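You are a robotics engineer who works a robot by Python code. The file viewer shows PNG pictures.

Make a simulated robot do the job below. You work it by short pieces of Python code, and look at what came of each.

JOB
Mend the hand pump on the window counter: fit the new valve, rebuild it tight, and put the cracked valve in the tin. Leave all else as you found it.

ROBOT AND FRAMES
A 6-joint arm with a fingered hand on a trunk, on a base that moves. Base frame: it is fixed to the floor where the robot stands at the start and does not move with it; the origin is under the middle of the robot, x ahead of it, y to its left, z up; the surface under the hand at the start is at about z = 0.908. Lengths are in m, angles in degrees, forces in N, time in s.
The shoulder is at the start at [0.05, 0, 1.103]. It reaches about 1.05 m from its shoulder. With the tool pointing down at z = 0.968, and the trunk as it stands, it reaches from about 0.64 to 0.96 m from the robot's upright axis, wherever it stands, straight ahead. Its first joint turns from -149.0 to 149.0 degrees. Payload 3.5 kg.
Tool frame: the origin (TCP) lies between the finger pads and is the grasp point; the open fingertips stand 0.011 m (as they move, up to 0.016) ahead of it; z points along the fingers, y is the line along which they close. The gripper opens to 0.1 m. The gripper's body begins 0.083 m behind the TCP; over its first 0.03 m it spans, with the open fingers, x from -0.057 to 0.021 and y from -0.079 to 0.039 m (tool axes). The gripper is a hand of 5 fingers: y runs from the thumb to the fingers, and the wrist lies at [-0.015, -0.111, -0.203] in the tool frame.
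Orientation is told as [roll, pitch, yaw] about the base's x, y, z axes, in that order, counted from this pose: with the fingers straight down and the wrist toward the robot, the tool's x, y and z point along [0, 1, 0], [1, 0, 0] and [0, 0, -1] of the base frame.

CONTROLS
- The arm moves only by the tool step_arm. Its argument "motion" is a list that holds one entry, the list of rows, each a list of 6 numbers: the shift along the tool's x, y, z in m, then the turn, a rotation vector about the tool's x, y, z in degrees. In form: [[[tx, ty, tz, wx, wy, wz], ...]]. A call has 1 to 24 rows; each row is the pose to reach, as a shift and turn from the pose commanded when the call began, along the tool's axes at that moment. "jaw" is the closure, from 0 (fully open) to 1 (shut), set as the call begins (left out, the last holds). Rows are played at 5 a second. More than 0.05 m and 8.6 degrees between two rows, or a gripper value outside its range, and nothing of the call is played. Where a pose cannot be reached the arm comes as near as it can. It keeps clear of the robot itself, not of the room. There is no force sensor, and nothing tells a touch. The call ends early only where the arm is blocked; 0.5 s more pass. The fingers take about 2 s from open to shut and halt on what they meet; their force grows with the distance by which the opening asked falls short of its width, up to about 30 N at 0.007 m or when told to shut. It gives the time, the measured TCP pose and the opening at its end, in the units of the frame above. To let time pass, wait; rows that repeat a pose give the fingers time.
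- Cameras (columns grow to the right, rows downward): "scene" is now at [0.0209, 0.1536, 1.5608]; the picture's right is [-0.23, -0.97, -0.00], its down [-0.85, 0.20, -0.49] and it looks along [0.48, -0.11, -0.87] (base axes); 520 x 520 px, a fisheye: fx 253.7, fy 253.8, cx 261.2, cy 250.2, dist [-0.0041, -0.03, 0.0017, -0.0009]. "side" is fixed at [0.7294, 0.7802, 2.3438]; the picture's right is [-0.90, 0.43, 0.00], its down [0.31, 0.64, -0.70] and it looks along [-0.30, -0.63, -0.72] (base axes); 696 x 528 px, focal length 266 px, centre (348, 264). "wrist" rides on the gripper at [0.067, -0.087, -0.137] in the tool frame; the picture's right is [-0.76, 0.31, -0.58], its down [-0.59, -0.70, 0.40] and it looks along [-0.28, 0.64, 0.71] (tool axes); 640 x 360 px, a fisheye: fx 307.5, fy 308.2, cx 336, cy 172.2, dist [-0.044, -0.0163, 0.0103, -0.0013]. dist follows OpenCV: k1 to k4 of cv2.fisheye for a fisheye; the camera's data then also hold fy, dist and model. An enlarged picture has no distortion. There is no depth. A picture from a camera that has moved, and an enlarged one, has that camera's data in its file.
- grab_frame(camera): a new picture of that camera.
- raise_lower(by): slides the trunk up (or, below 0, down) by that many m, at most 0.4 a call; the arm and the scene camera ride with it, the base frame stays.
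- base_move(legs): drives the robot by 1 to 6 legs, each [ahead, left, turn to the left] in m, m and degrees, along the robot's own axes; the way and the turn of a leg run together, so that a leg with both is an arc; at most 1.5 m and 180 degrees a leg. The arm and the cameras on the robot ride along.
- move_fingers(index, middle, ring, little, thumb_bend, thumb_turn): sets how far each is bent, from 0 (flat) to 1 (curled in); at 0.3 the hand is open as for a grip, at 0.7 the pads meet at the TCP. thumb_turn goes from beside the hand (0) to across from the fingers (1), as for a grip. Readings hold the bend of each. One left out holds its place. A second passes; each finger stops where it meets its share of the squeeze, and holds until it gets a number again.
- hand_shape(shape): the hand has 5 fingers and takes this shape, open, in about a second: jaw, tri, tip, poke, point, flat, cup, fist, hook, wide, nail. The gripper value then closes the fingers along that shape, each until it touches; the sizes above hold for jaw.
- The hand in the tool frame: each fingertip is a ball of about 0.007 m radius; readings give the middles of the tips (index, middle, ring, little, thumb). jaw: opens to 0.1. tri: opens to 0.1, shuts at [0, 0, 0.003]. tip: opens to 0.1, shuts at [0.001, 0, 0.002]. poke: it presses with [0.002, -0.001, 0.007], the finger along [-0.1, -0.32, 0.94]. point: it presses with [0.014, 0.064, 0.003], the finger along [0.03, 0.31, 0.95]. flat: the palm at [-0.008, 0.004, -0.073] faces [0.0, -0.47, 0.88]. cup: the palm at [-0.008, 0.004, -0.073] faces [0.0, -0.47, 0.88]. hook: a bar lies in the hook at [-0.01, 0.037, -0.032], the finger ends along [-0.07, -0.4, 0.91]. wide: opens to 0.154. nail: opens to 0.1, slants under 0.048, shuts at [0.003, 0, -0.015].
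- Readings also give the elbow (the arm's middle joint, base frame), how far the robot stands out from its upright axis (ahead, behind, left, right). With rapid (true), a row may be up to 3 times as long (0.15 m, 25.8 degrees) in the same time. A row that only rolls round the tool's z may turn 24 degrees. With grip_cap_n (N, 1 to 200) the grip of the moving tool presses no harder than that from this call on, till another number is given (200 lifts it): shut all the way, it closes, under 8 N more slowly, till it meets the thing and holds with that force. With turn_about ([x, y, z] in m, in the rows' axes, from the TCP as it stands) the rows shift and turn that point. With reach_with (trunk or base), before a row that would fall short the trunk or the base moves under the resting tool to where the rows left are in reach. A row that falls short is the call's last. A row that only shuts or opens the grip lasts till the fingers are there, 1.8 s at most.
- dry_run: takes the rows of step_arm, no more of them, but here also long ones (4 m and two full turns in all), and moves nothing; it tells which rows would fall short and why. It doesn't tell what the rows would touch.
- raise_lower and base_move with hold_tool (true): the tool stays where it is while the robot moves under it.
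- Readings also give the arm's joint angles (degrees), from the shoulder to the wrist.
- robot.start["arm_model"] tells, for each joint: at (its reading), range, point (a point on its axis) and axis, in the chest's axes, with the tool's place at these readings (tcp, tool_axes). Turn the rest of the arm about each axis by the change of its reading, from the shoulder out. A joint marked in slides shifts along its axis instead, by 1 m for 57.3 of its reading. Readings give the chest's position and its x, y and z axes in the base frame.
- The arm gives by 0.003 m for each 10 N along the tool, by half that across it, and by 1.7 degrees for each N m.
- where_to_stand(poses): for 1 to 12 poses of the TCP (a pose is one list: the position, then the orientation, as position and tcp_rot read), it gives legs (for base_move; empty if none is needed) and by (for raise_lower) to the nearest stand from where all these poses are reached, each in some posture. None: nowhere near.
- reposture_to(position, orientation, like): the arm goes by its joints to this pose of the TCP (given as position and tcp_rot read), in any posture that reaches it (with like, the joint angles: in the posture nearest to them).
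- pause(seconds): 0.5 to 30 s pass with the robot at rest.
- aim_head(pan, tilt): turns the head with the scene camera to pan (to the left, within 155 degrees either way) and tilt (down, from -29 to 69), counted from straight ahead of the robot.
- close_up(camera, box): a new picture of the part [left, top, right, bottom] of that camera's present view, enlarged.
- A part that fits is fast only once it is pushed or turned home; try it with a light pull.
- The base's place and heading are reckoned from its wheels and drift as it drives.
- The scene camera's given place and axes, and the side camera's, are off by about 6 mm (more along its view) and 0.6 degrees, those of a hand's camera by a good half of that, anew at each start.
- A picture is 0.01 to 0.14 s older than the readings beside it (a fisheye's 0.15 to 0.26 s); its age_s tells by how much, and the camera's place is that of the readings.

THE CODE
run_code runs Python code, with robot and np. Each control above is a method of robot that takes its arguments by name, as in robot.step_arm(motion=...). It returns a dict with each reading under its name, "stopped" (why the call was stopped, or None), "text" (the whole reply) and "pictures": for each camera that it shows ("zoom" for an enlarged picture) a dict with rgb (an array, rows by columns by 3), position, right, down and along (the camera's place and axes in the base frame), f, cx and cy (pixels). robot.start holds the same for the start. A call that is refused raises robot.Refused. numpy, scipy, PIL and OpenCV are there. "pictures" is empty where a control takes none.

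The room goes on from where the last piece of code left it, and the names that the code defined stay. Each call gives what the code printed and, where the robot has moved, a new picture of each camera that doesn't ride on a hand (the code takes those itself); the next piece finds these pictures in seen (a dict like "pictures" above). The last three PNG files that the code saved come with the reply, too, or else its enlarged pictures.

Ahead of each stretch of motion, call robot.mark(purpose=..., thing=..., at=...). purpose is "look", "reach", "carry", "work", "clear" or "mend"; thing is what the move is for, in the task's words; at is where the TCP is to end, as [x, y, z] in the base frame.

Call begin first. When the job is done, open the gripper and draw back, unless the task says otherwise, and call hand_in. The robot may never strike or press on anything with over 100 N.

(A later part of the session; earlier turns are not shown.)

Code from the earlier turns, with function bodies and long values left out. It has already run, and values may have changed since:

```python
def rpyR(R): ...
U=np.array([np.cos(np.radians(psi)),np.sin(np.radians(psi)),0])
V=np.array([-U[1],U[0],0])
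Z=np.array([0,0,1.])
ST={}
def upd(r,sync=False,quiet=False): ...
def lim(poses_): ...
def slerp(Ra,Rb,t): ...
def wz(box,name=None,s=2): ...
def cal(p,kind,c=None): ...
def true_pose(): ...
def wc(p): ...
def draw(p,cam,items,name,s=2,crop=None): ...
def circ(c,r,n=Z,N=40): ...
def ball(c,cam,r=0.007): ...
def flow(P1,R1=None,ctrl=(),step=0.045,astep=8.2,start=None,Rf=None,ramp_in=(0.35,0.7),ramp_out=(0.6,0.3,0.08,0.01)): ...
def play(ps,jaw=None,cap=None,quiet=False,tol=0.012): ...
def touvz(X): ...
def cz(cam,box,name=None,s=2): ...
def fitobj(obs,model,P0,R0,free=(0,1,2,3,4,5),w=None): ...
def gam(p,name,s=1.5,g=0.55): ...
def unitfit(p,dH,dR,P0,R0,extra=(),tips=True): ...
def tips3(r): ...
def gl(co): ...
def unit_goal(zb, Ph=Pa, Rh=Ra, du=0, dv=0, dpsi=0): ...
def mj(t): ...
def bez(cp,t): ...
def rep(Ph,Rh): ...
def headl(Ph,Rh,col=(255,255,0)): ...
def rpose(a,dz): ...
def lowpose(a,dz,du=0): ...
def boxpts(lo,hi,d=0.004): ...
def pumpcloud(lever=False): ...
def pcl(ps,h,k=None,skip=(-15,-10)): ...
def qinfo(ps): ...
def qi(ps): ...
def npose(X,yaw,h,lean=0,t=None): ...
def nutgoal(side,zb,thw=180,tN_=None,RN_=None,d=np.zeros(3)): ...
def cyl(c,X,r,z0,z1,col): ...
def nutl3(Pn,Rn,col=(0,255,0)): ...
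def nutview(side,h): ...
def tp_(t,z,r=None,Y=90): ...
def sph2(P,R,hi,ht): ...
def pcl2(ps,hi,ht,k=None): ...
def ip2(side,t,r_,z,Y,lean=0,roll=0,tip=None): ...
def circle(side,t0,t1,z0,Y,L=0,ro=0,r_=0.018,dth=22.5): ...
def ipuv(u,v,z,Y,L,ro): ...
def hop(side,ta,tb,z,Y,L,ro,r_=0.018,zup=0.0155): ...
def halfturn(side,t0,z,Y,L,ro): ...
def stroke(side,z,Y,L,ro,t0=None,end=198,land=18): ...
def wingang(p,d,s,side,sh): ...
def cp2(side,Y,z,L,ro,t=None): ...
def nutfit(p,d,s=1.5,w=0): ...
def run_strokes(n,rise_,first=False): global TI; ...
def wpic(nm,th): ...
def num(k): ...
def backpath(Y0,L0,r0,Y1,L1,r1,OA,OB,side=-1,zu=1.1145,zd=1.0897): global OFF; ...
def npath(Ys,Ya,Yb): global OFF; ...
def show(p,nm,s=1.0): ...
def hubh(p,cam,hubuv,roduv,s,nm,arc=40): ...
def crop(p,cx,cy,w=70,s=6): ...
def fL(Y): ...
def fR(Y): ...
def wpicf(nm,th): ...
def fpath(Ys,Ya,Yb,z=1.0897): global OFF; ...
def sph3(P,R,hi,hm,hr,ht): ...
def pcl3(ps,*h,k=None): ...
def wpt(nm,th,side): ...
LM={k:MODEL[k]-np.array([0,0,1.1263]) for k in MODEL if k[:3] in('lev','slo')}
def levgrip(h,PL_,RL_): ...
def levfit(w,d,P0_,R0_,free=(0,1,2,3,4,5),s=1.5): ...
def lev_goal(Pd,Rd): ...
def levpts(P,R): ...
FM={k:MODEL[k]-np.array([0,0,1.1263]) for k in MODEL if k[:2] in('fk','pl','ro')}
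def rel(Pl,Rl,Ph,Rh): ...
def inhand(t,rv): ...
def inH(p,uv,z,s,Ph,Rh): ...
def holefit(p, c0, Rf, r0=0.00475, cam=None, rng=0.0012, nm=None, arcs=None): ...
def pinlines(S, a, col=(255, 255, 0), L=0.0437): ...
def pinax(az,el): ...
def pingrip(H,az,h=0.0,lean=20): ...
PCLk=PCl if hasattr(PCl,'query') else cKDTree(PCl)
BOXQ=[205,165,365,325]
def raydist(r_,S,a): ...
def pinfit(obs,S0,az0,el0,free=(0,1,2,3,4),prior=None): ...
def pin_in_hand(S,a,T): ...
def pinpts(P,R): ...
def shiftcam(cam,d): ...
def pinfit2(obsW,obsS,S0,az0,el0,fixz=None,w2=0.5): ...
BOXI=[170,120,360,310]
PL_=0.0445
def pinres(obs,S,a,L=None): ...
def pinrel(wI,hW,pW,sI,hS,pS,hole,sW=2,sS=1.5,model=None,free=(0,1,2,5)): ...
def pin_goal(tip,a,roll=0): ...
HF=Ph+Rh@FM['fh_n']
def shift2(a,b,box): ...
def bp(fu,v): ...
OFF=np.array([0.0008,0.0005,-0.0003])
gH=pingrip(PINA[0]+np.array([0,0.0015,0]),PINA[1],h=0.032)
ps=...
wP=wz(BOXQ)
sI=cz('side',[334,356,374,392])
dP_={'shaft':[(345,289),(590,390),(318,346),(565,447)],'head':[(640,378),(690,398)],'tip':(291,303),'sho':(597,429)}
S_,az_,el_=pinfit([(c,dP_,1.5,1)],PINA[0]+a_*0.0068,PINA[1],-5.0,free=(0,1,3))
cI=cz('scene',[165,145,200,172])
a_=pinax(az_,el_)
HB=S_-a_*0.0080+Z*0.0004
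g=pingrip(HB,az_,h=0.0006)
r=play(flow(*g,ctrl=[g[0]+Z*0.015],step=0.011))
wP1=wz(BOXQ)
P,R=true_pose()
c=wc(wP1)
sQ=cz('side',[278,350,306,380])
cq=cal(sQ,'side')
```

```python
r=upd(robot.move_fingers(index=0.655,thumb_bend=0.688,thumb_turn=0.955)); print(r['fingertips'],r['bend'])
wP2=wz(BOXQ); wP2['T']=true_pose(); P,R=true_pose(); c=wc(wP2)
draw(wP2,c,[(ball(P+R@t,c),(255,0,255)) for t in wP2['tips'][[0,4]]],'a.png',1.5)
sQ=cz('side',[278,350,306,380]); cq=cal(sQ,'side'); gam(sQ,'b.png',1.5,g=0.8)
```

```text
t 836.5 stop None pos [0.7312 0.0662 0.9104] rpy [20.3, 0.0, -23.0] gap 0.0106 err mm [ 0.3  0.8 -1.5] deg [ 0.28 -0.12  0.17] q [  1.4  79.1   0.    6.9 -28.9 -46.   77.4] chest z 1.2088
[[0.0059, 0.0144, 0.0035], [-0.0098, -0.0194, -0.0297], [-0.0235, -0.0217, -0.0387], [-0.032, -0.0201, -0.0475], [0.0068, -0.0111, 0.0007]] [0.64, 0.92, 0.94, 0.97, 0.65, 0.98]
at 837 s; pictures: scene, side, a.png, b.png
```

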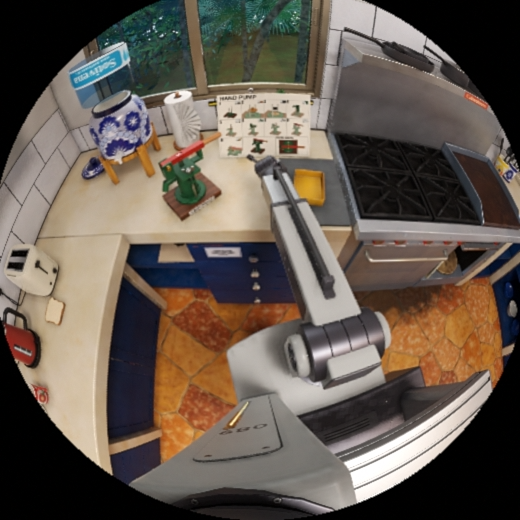

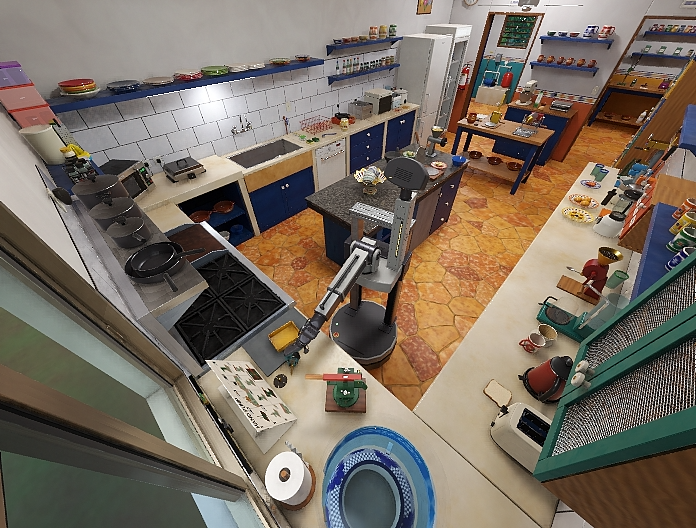

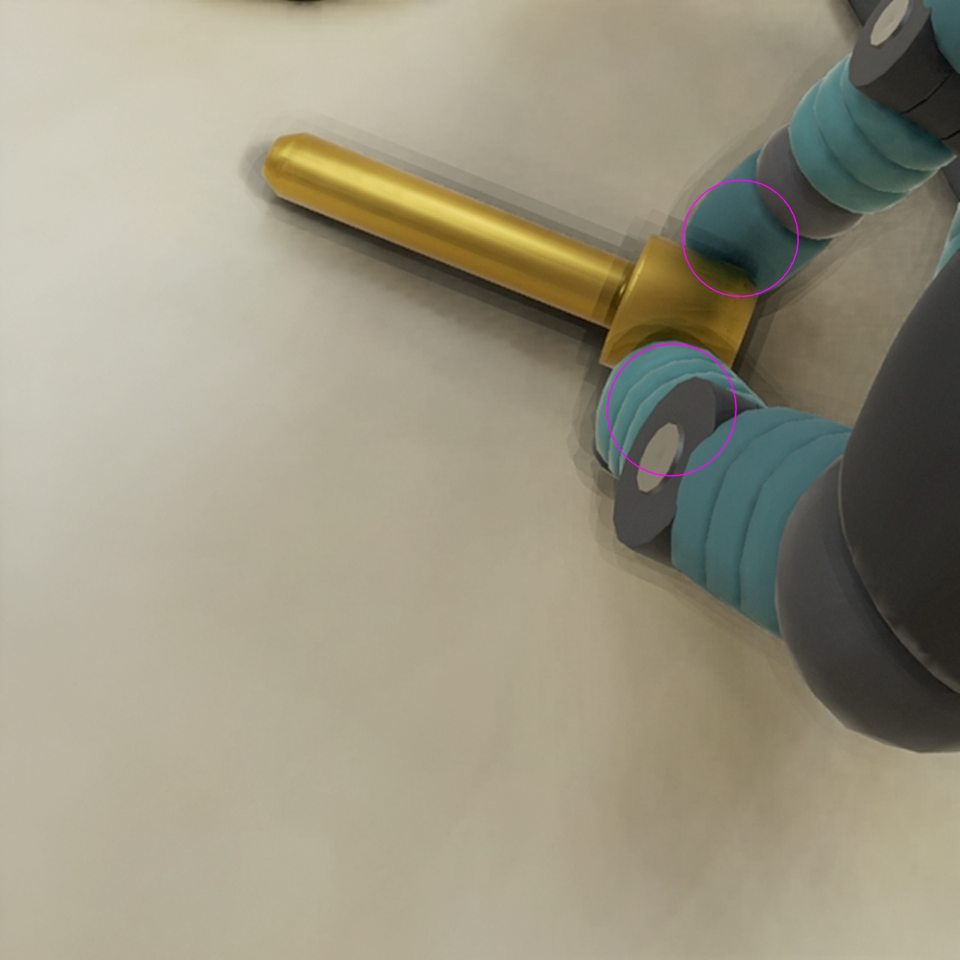

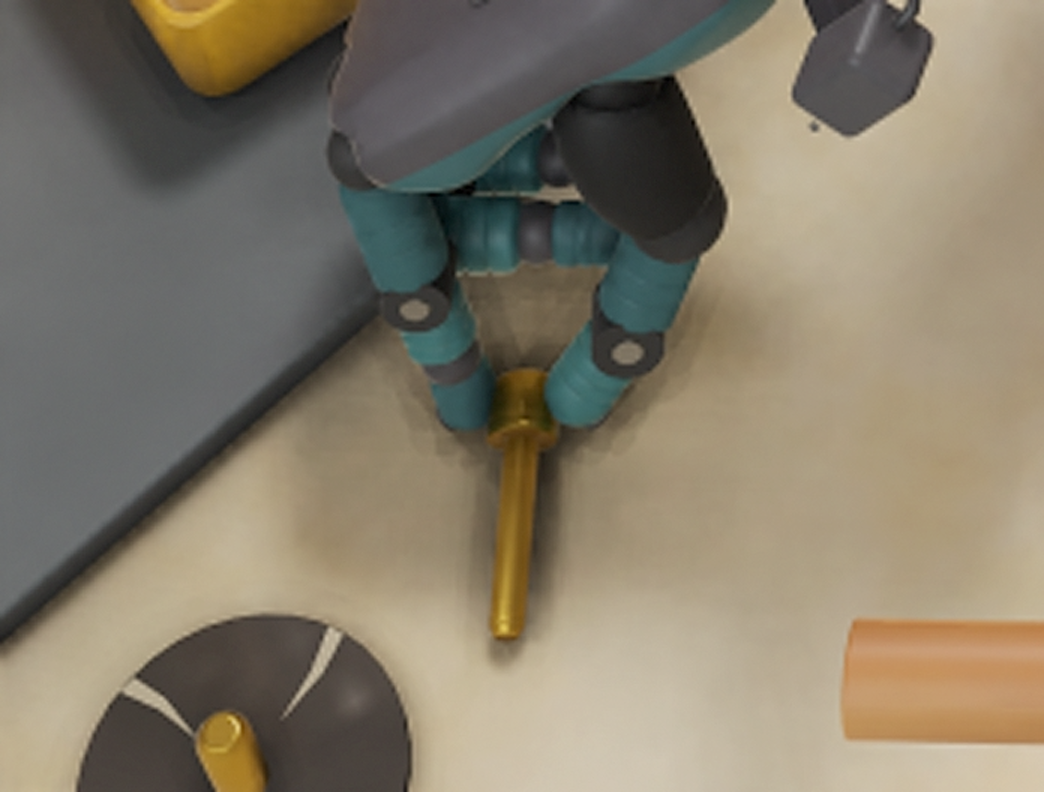

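```python
dP_={'shaft':[(330,141),(620,258),(305,205),(595,322)],'tip':(272,158),'sho':(624,300),'head':[(668,242),(606,366)]}
dQ={'shaft':[(503,470),(535,470),(492,615),(523,615)],'tip':(506,630),'sho':(522,434)}
S_,az_,el_=pinfit2((c,dP_,1.5,1),(cq,dQ,1.5),S_,67,-5,fixz=0.9095)
sT,aT=pin_in_hand(S_,pinax(az_,el_),wP2['T'])
draw(wP2,c,pinlines(S_,pinax(az_,el_),L=PL_),'b.png',1.5)
print({k:np.round(v,4) for k,v in LM.items()}); print({k:np.round(v,4) for k,v in FM.items()})
A,RA=ST['P'].copy(),ST['R'].copy(); OFF_C=OFF.copy()
OFF=np.array([0.0015,0.0015,-0.0005])
HL=HF+U*0.0595+V*0.008-Z*0.0010
print(touvz(HL),touvz(HF))
gH=pin_goal(HL-V*0.016,V); print(rpyR(gH[1]),touvz(gH[0]))
ps=flow(*gH,ctrl=[A+Z*0.10,A+Z*0.26-U*0.05,gH[0]-V*0.09+Z*0.03],step=0.036,ramp_in=(0.15,0.4,0.7),ramp_out=(0.7,0.45,0.25,0.1,0.02))
print(len(ps),lim(ps),[(pcl2([p_],0.013,0.013,k=PCLk)[0],round(PCLk.query(pinpts(*p_))[0].min()*1000-4)) for p_ in ps])
print([pcl2([pin_goal(HL+V*d,V)],0.013,0.013,k=PCLk) for d in (-0.01,0,0.01,0.02,0.03,0.04)])
```

```text
rms 0.13 S [0.7388 0.0804 0.9095] az 67.9 el -2.9 side shift [ 1.  -1.1]
shoulder in tool [14.4  0.9  7.4] axis [ 0.922 -0.019  0.387] lean 22.8 yaw -1.1
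{'lev_hf': array([0.0992, 0.0117, 0.0107]), 'lev_hn': array([ 0.0993, -0.0115,  0.0107]), 'lev_pf': array([-0.0714,  0.0119,  0.0107]), 'lev_pn': array([-0.0715, -0.0117,  0.0107]), 'slot_hn': array([ 0.0124, -0.0046,  0.0107]), 'slot_pf': array([-0.0125,  0.0046,  0.0105]), 'slot_hf': array([0.0125, 0.0046, 0.0107]), 'slot_pn': array([-0.0125, -0.0046,  0.0107]), 'levb_pn': array([-0.0715, -0.0117, -0.0108]), 'levb_pf': array([-0.0715,  0.0117, -0.0108]), 'levb_hn': array([ 0.0993, -0.0117, -0.0108]), 'levb_hf': array([ 0.0993,  0.0117, -0.0108]), 'lh_pn': array([-0.06  , -0.0117,  0.    ]), 'lh_pf': array([-0.06  ,  0.0117,  0.    ]), 'lh_rn': array([ 0.    , -0.0117,  0.    ]), 'lh_rf': array([0.    , 0.0117, 0.    ])}
{'pl_hf': array([ 0.0395,  0.0654, -0.0464]), 'pl_hn': array([ 0.0395, -0.0656, -0.0465]), 'pl_pf': array([-0.0394,  0.0654, -0.0465]), 'pl_pn': array([-0.039 , -0.0656, -0.0466]), 'rodf': array([-0.0001,  0.0516, -0.028 ]), 'rodn': array([ 0.0001, -0.0516, -0.0279]), 'plb_hn': array([ 0.0395, -0.0656, -0.0578]), 'plb_pn': array([-0.0393, -0.0656, -0.0578]), 'fk_pn': array([-0.0748, -0.0195,  0.0117]), 'fk_pni': array([-0.0748, -0.0127,  0.0117]), 'fk_hn': array([-0.0399, -0.0195,  0.0117]), 'fk_hni': array([-0.0399, -0.0127,  0.0117]), 'fk_pf': array([-0.0748,  0.0195,  0.0117]), 'fk_pfi': array([-0.0748,  0.0127,  0.0117]), 'fk_hf': array([-0.0399,  0.0195,  0.0117]), 'fk_hfi': array([-0.0399,  0.0127,  0.0117]), 'rodf_foot': array([ 0.    ,  0.0516, -0.1838]), 'rodn_foot': array([ 0.    , -0.0516, -0.1838]), 'fh_n': array([-0.0595, -0.0195,  0.0001]), 'fh_f': array([-0.0595,  0.0195,  0.0001])}
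[[ 0.0005 -0.0136  1.127 ]] [[-0.059  -0.0216  1.128 ]]
[ 22.8886   0.2081 -28.0232] [[-0.0014 -0.0923  1.1287]]
19 ([], array([-29.9,  79.7,   0. ,   3.1, -38.3, -81.9,  75.2]), array([  1.5, 102.7,   0. ,   6.8, -27. , -46.7, 100. ])) [(113, 245), (109, 234), (105, 214), (103, 186), (106, 158), (116, 132), (129, 108), (134, 90), (131, 82), (129, 81), (112, 79), (97, 75), (87, 63), (76, 55), (63, 40), (52, 28), (46, 20), (44, 17), (43, 16)]
[(42, 0, 5), (40, 0, 5), (38, 0, 5), (28, 0, 5), (18, 0, 5), (8, 0, 5)]
at 837 s; pictures: b.png
```

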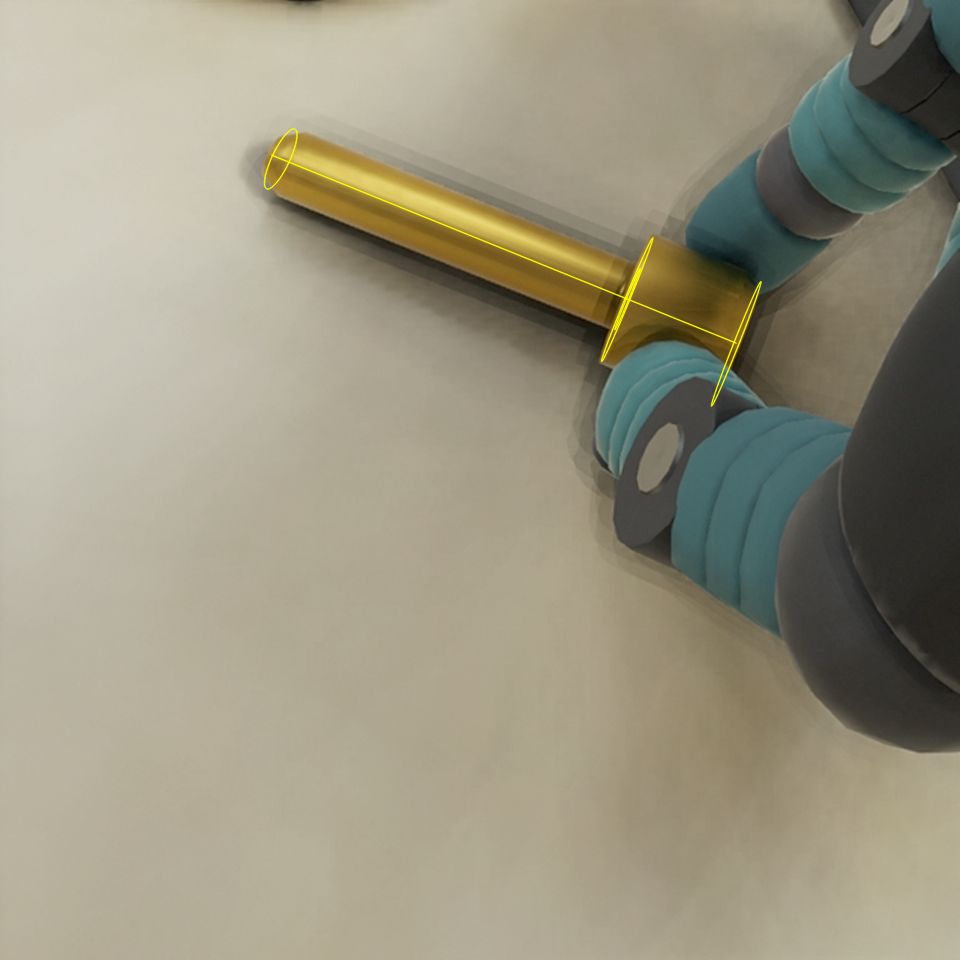

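```python
robot.mark(purpose='carry',thing='piston pin',at=[float(v) for v in gH[0]])
psP=ps
r=play(psP[:3]); print(r['fingertips'],r['bend'])
wP3=wz(BOXQ); wP3['T']=true_pose(); P,R=true_pose(); c=wc(wP3)
draw(wP3,c,pinlines(P+R@sT,R@aT,L=PL_)+[(ball(P+R@t,c),(255,0,255)) for t in wP3['tips'][[0,4]]],'a.png',1.5)
```

```text
t 837.7 stop None pos [0.7289 0.0685 0.9511] rpy [20.2, 0.0, -23.2] gap 0.0106 err mm [ 1.1  1.6 -2.6] deg [-0.08  0.02  0.45] q [  1.1  82.9   0.    6.5 -27.4 -49.6  75.3] chest z 1.2088
[[0.0059, 0.0144, 0.0035], [-0.0098, -0.0194, -0.0297], [-0.0235, -0.0217, -0.0387], [-0.032, -0.0201, -0.0475], [0.0068, -0.0111, 0.0007]] [0.64, 0.92, 0.94, 0.97, 0.65, 0.98]
at 838 s; pictures: scene, side, a.png
```

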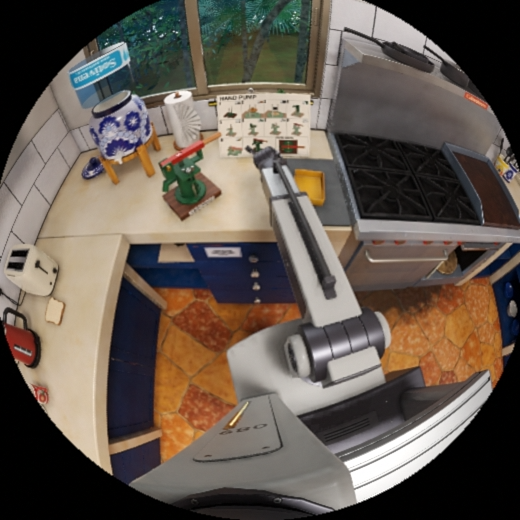

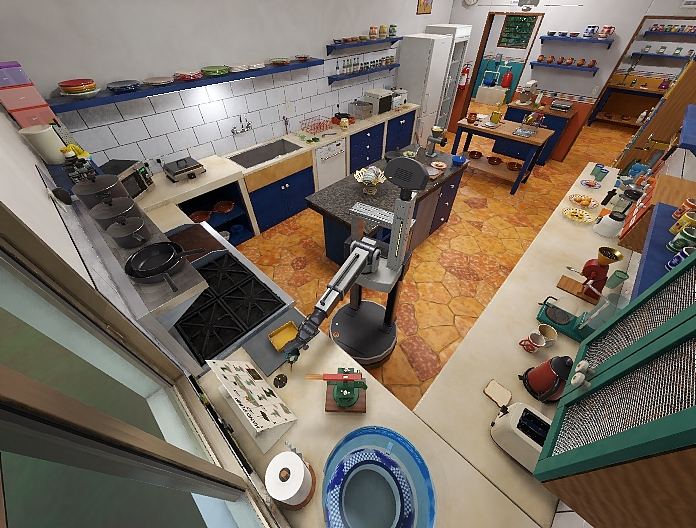

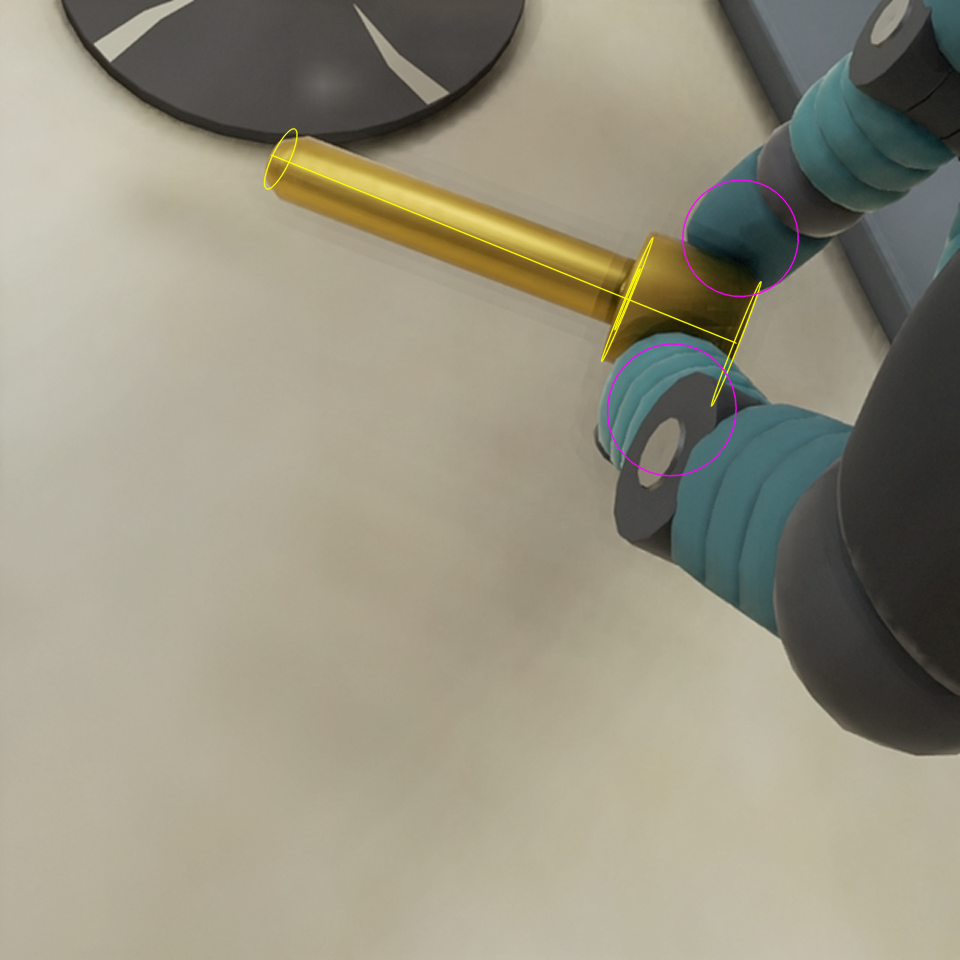

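```python
r=play(psP[3:]); print(r['fingertips'],r['bend'])
wI=wz(BOXI); wI['T']=true_pose(); P,R=true_pose(); c=wc(wI)
draw(wI,c,pinlines(P+R@sT,R@aT,L=PL_)+[(circ(HL,0.0046,V),(255,0,255))],'a.png',2)
sI=cz('side',[332,356,370,388]); gam(sI,'c.png',1.5,g=0.8)
cI=cz('scene',[165,145,205,180]); gam(cI,'b.png',1.5,g=0.7)
```

```text
t 842.1 stop None pos [0.4903 0.2592 1.1292] rpy [22.8, 0.4, -27.9] gap 0.0105 err mm [0.6 0.8 0.5] deg [0.01 0.21 0.12] q [-29.8 100.    0.    6.  -38.  -81.2  99.8] chest z 1.2094
[[0.0059, 0.0144, 0.0035], [-0.0098, -0.0194, -0.0297], [-0.0235, -0.0217, -0.0387], [-0.032, -0.0201, -0.0475], [0.0068, -0.0111, 0.0007]] [0.64, 0.92, 0.94, 0.97, 0.65, 0.98]
at 842 s; pictures: scene, side, a.png, c.png, b.png
```

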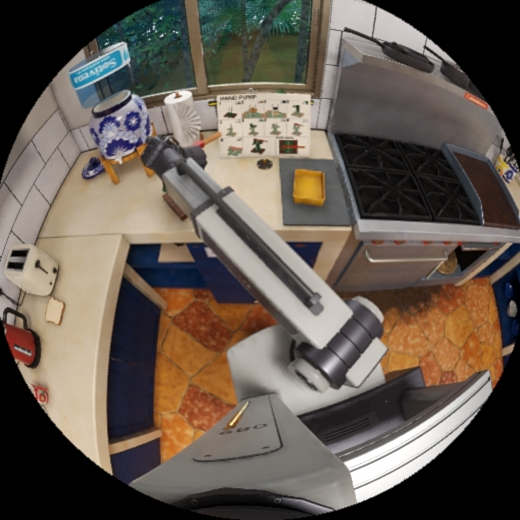

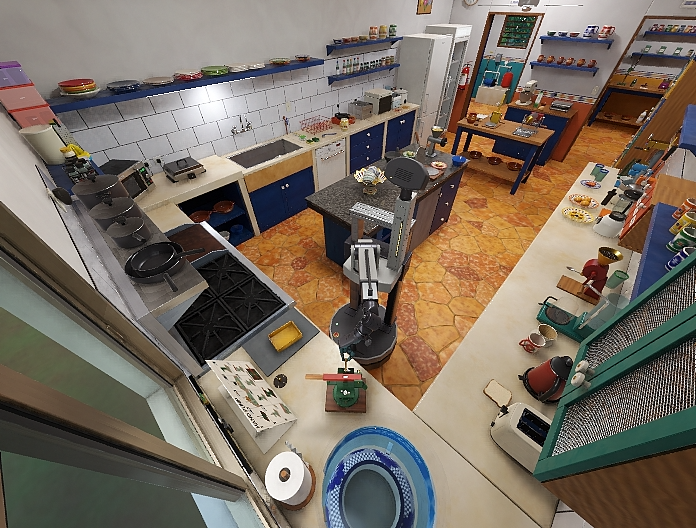

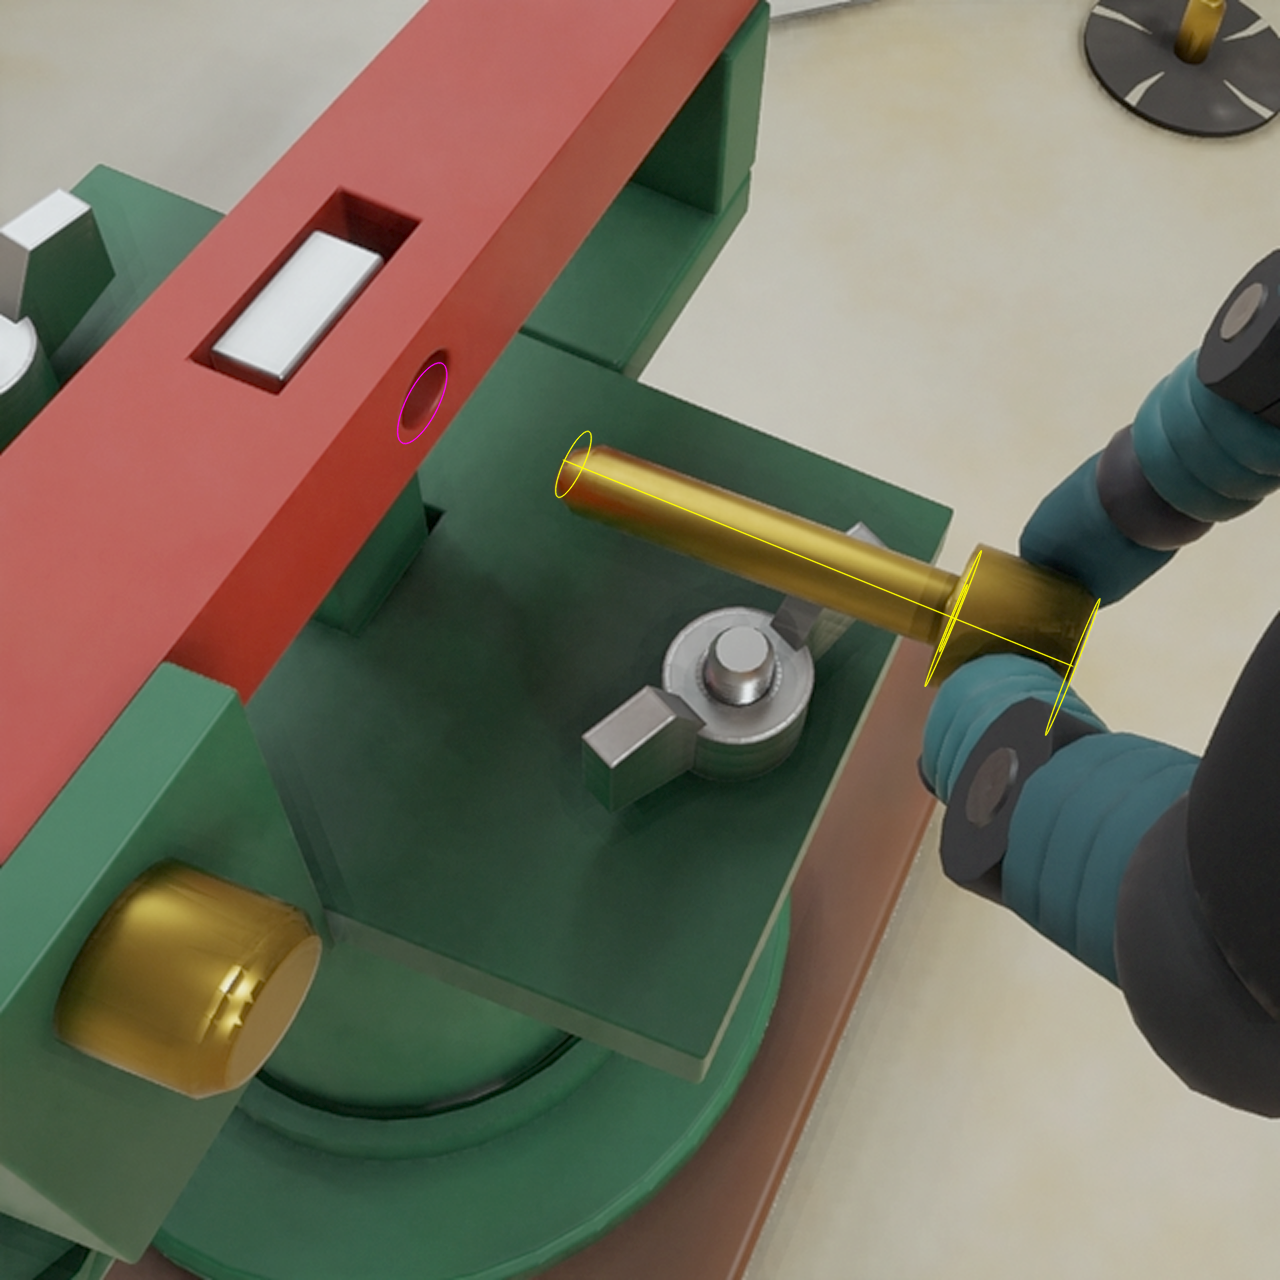

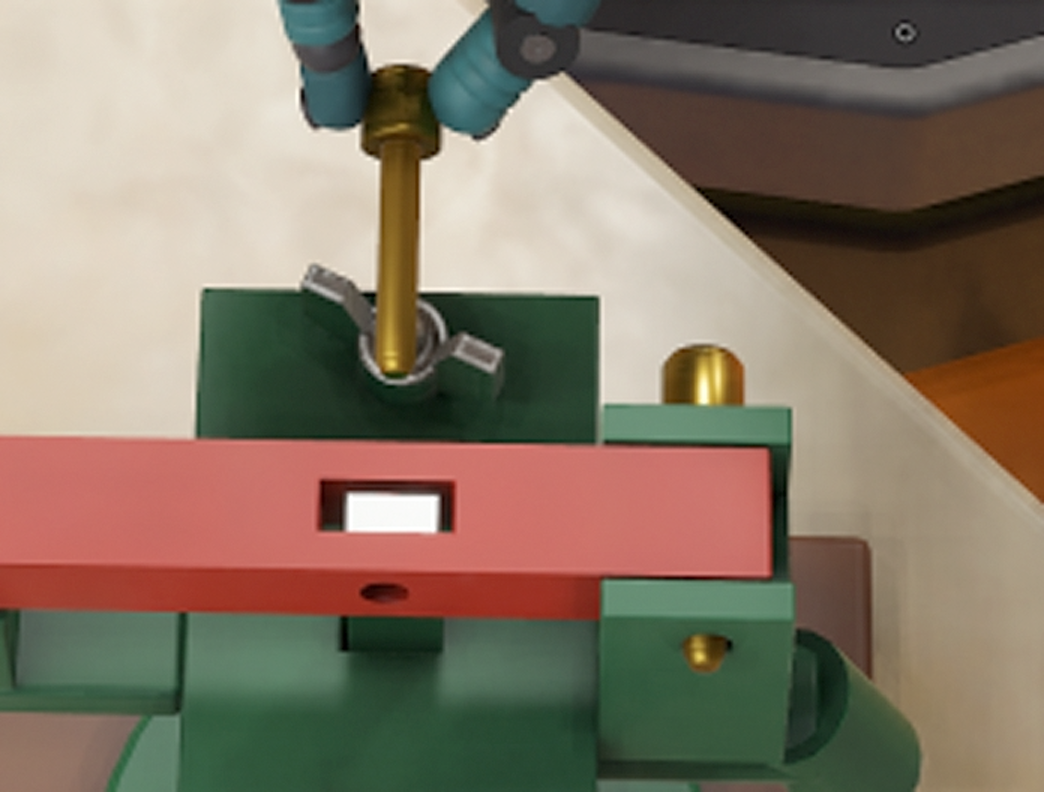

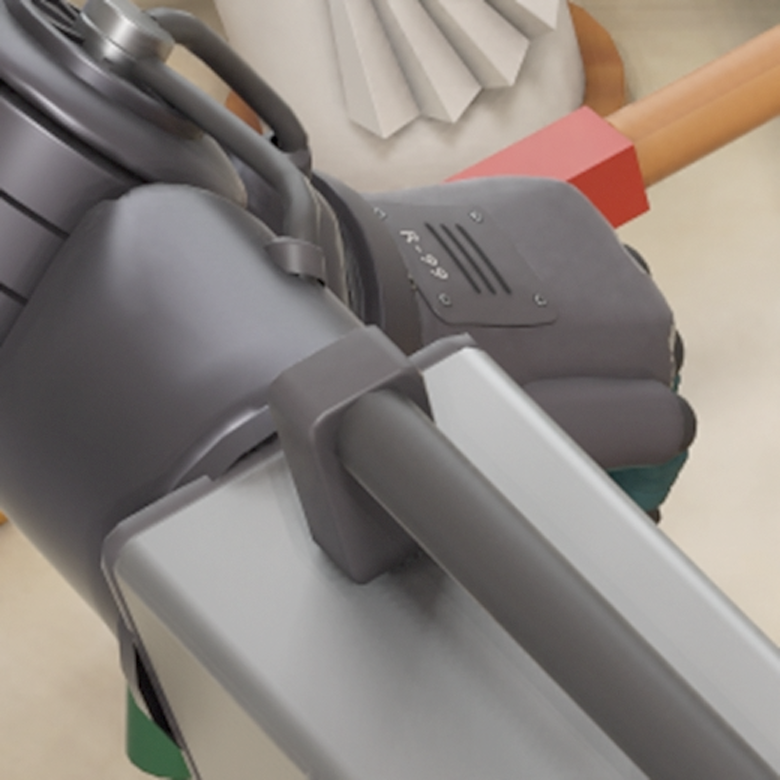

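```python
hW={'fk_hni':(164,662),'fk_hn':(236,688),'pl_hn':(951,510),'pl_pn':(707,1058),'plb_pn':(700,1081),'pl_hf':(101,165),'rodn':(742,652)}
pW={'shaft':[(620,449),(945,572),(595,521),(915,639)],'tip':(573,475),'sho':(957,617),'head':[(995,548)]}
hS={'fk_hn':(605,405),'fk_pn':(791,409),'fk_pni':(790,444),'fk_hf':(602,615),'fk_pf':(794,619),'fk_hfi':(603,580),'fk_pfi':(794,584),'pl_pn':(599,297),'pl_hn':(203,289),'fh_f':(708,644)}
pS={'shaft':[(381,160),(376,340),(420,160),(415,340)],'tip':(395,368),'sho':(401,143)}
hole0=np.array([0.0003,-0.0117,-0.0008])
out=pinrel(wI,hW,pW,sI,hS,pS,hole0,free=(0,1,2,3,4,5))
out=pinrel(wI,hW,pW,sI,hS,pS,hole0)
Ph,Rh=out[:2]
lW={'slot_hf':(341,187),'slot_hn':(421,220),'slot_pn':(276,394),'slot_pf':(186,359),'lh_rn':(426,391)}
Pl,Rl=fitobj([(wc(wI),lW,2)],LM,Ph,Rh,free=(0,1,2))
print('lever rel head',(Rh.T@(Pl-Ph)*1000).round(1))
print('rod top',[inH(wI,q,0.009,2,Ph,Rh) for q in ((316,229),(384,256),(277,379),(212,348))])
wZ=wz([215,160,265,200]); gam(wZ,'b.png',1.5,g=0.55)
```

```text
rms 3.05 max 9.1
rms 1.49 max 4.7
head by wrist [   2.1   -0.8 1126.2] [ 0.3  -0.45  0.11] by side [   0.    -0.3 1126.3] [0.   0.   0.39]
rms 0.27 tip-hole [ -0.4 -18.2  -2.8] shoulder-hole [ -0.1 -62.6  -0.3] yaw 0.3 el -3.1
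shoulder in tool [12.7  2.9  9.2] axis [ 0.901 -0.026  0.433] lean 25.7 yaw -1.5
rms 3.66 max 8.7
rms 1.49 max 4.7
head by wrist [   2.2   -0.6 1125.7] [0.   0.   0.22] by side [   0.    -0.3 1126.3] [0.   0.   0.39]
rms 0.26 tip-hole [ -0.3 -18.3  -2.7] shoulder-hole [ -0.1 -62.7  -0.6] yaw 0.3 el -2.7
shoulder in tool [12.6  3.1  9.5] axis [ 0.902 -0.028  0.43 ] lean 25.5 yaw -1.6
rms 0.64 max 1.1
lever rel head [-1.1 -1.5  2.9]
rod top [array([8.4, 4.5, 9. ]), array([ 8.4, -3.2,  9. ]), array([-9.6, -2.9,  9. ]), array([-9.1,  4.4,  9. ])]
at 842 s; pictures: a.png, b.png
```

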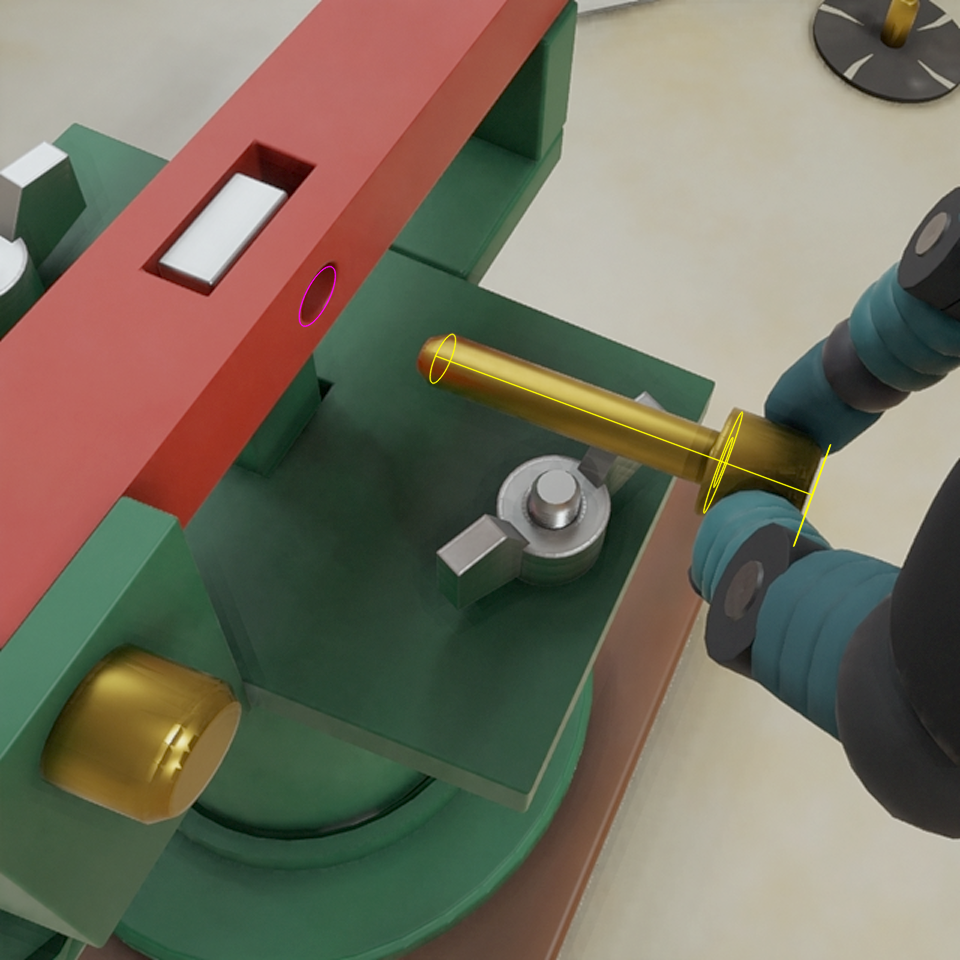

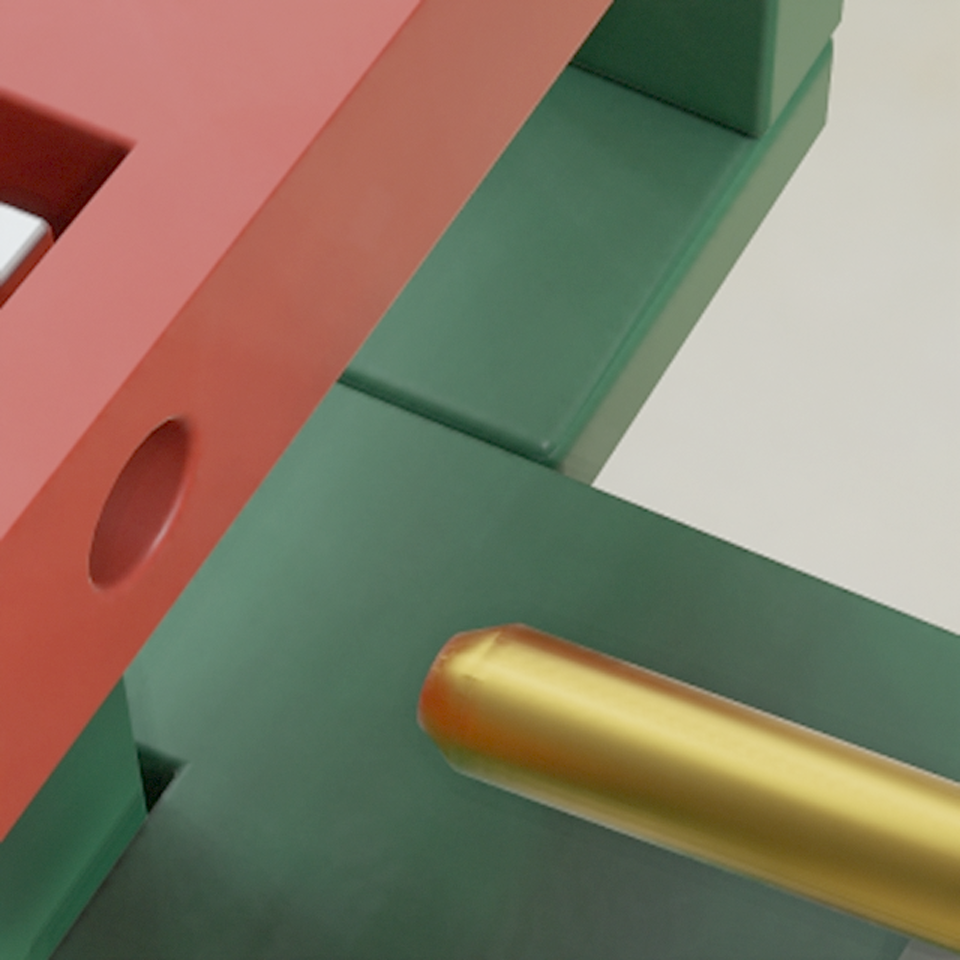

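```python
pW={'shaft':[(620,449),(945,572),(595,521),(915,639)],'tip':(567,472),'sho':(957,617),'head':[(995,548)]}
pS={'shaft':[(381,160),(376,340),(420,160),(415,340)],'tip':(395,374),'sho':(401,148)}
hole0=np.array([0.0003,-0.0117,-0.0005])
Ph,Rh,s_,a_=pinrel(wI,hW,pW,sI,hS,pS,hole0)
sT,aT=s_,a_
HL=Ph+Rh@hole0; VH=Rh[:,1]
g=pin_goal(HL-VH*0.003-U*0.0005,VH); print(rpyR(g[1]),(g[0]-ST['P'])*1000,lim([g]))
A,RA=ST['P'].copy(),ST['R'].copy()
ps=[(A+(g[0]-A)*t,slerp(RA,g[1],t)) for t in (0.12,0.4,0.7,0.9,0.98,1,1)]
robot.mark(purpose='carry',thing='piston pin',at=[float(v) for v in g[0]])
r=play(ps); print(r['fingertips'],r['bend'])
wI=wz(BOXI); wI['T']=true_pose(); P,R=true_pose(); c=wc(wI)
draw(wI,c,pinlines(P+R@sT,R@aT,L=PL_)+[(circ(HL,0.0046,V),(255,0,255))],'a.png',2)
sI=cz('side',[332,356,370,388]); gam(sI,'c.png',1.5,g=0.8)
wZ=wz([225,170,275,210]); gam(wZ,'b.png',1.5,g=0.55)
```

```text
rms 3.66 max 8.7
rms 1.49 max 4.7
head by wrist [   2.2   -0.6 1125.7] [0.   0.   0.22] by side [   0.    -0.3 1126.3] [0.   0.   0.39]
rms 0.23 tip-hole [ -0.4 -17.8  -3. ] shoulder-hole [ -0.1 -62.2  -1.1] yaw 0.4 el -2.4
shoulder in tool [13.   3.2  9.9] axis [ 0.904 -0.03   0.426] lean 25.2 yaw -1.7
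[ 25.3304   0.2087 -28.4034] [ 6.0624 13.2673  0.4177] ([], array([-30.1,  99.5,   0. ,   6.3, -38.9, -79.4, 102.3]), array([-30.1,  99.5,   0. ,   6.3, -38.9, -79.4, 102.3]))
t 843.7 stop None pos [0.4953 0.2725 1.1286] rpy [24.9, 0.1, -27.9] gap 0.0105 err mm [-0.4  0.8 -0.6] deg [-0.43  0.11  0.5 ] q [-30.   99.5   0.    6.3 -38.6 -79.3 101.5] chest z 1.2094
[[0.0059, 0.0144, 0.0035], [-0.0098, -0.0194, -0.0297], [-0.0235, -0.0217, -0.0387], [-0.032, -0.0201, -0.0475], [0.0068, -0.0111, 0.0007]] [0.64, 0.92, 0.94, 0.97, 0.65, 0.98]
at 844 s; pictures: scene, side, a.png, c.png, b.png
```

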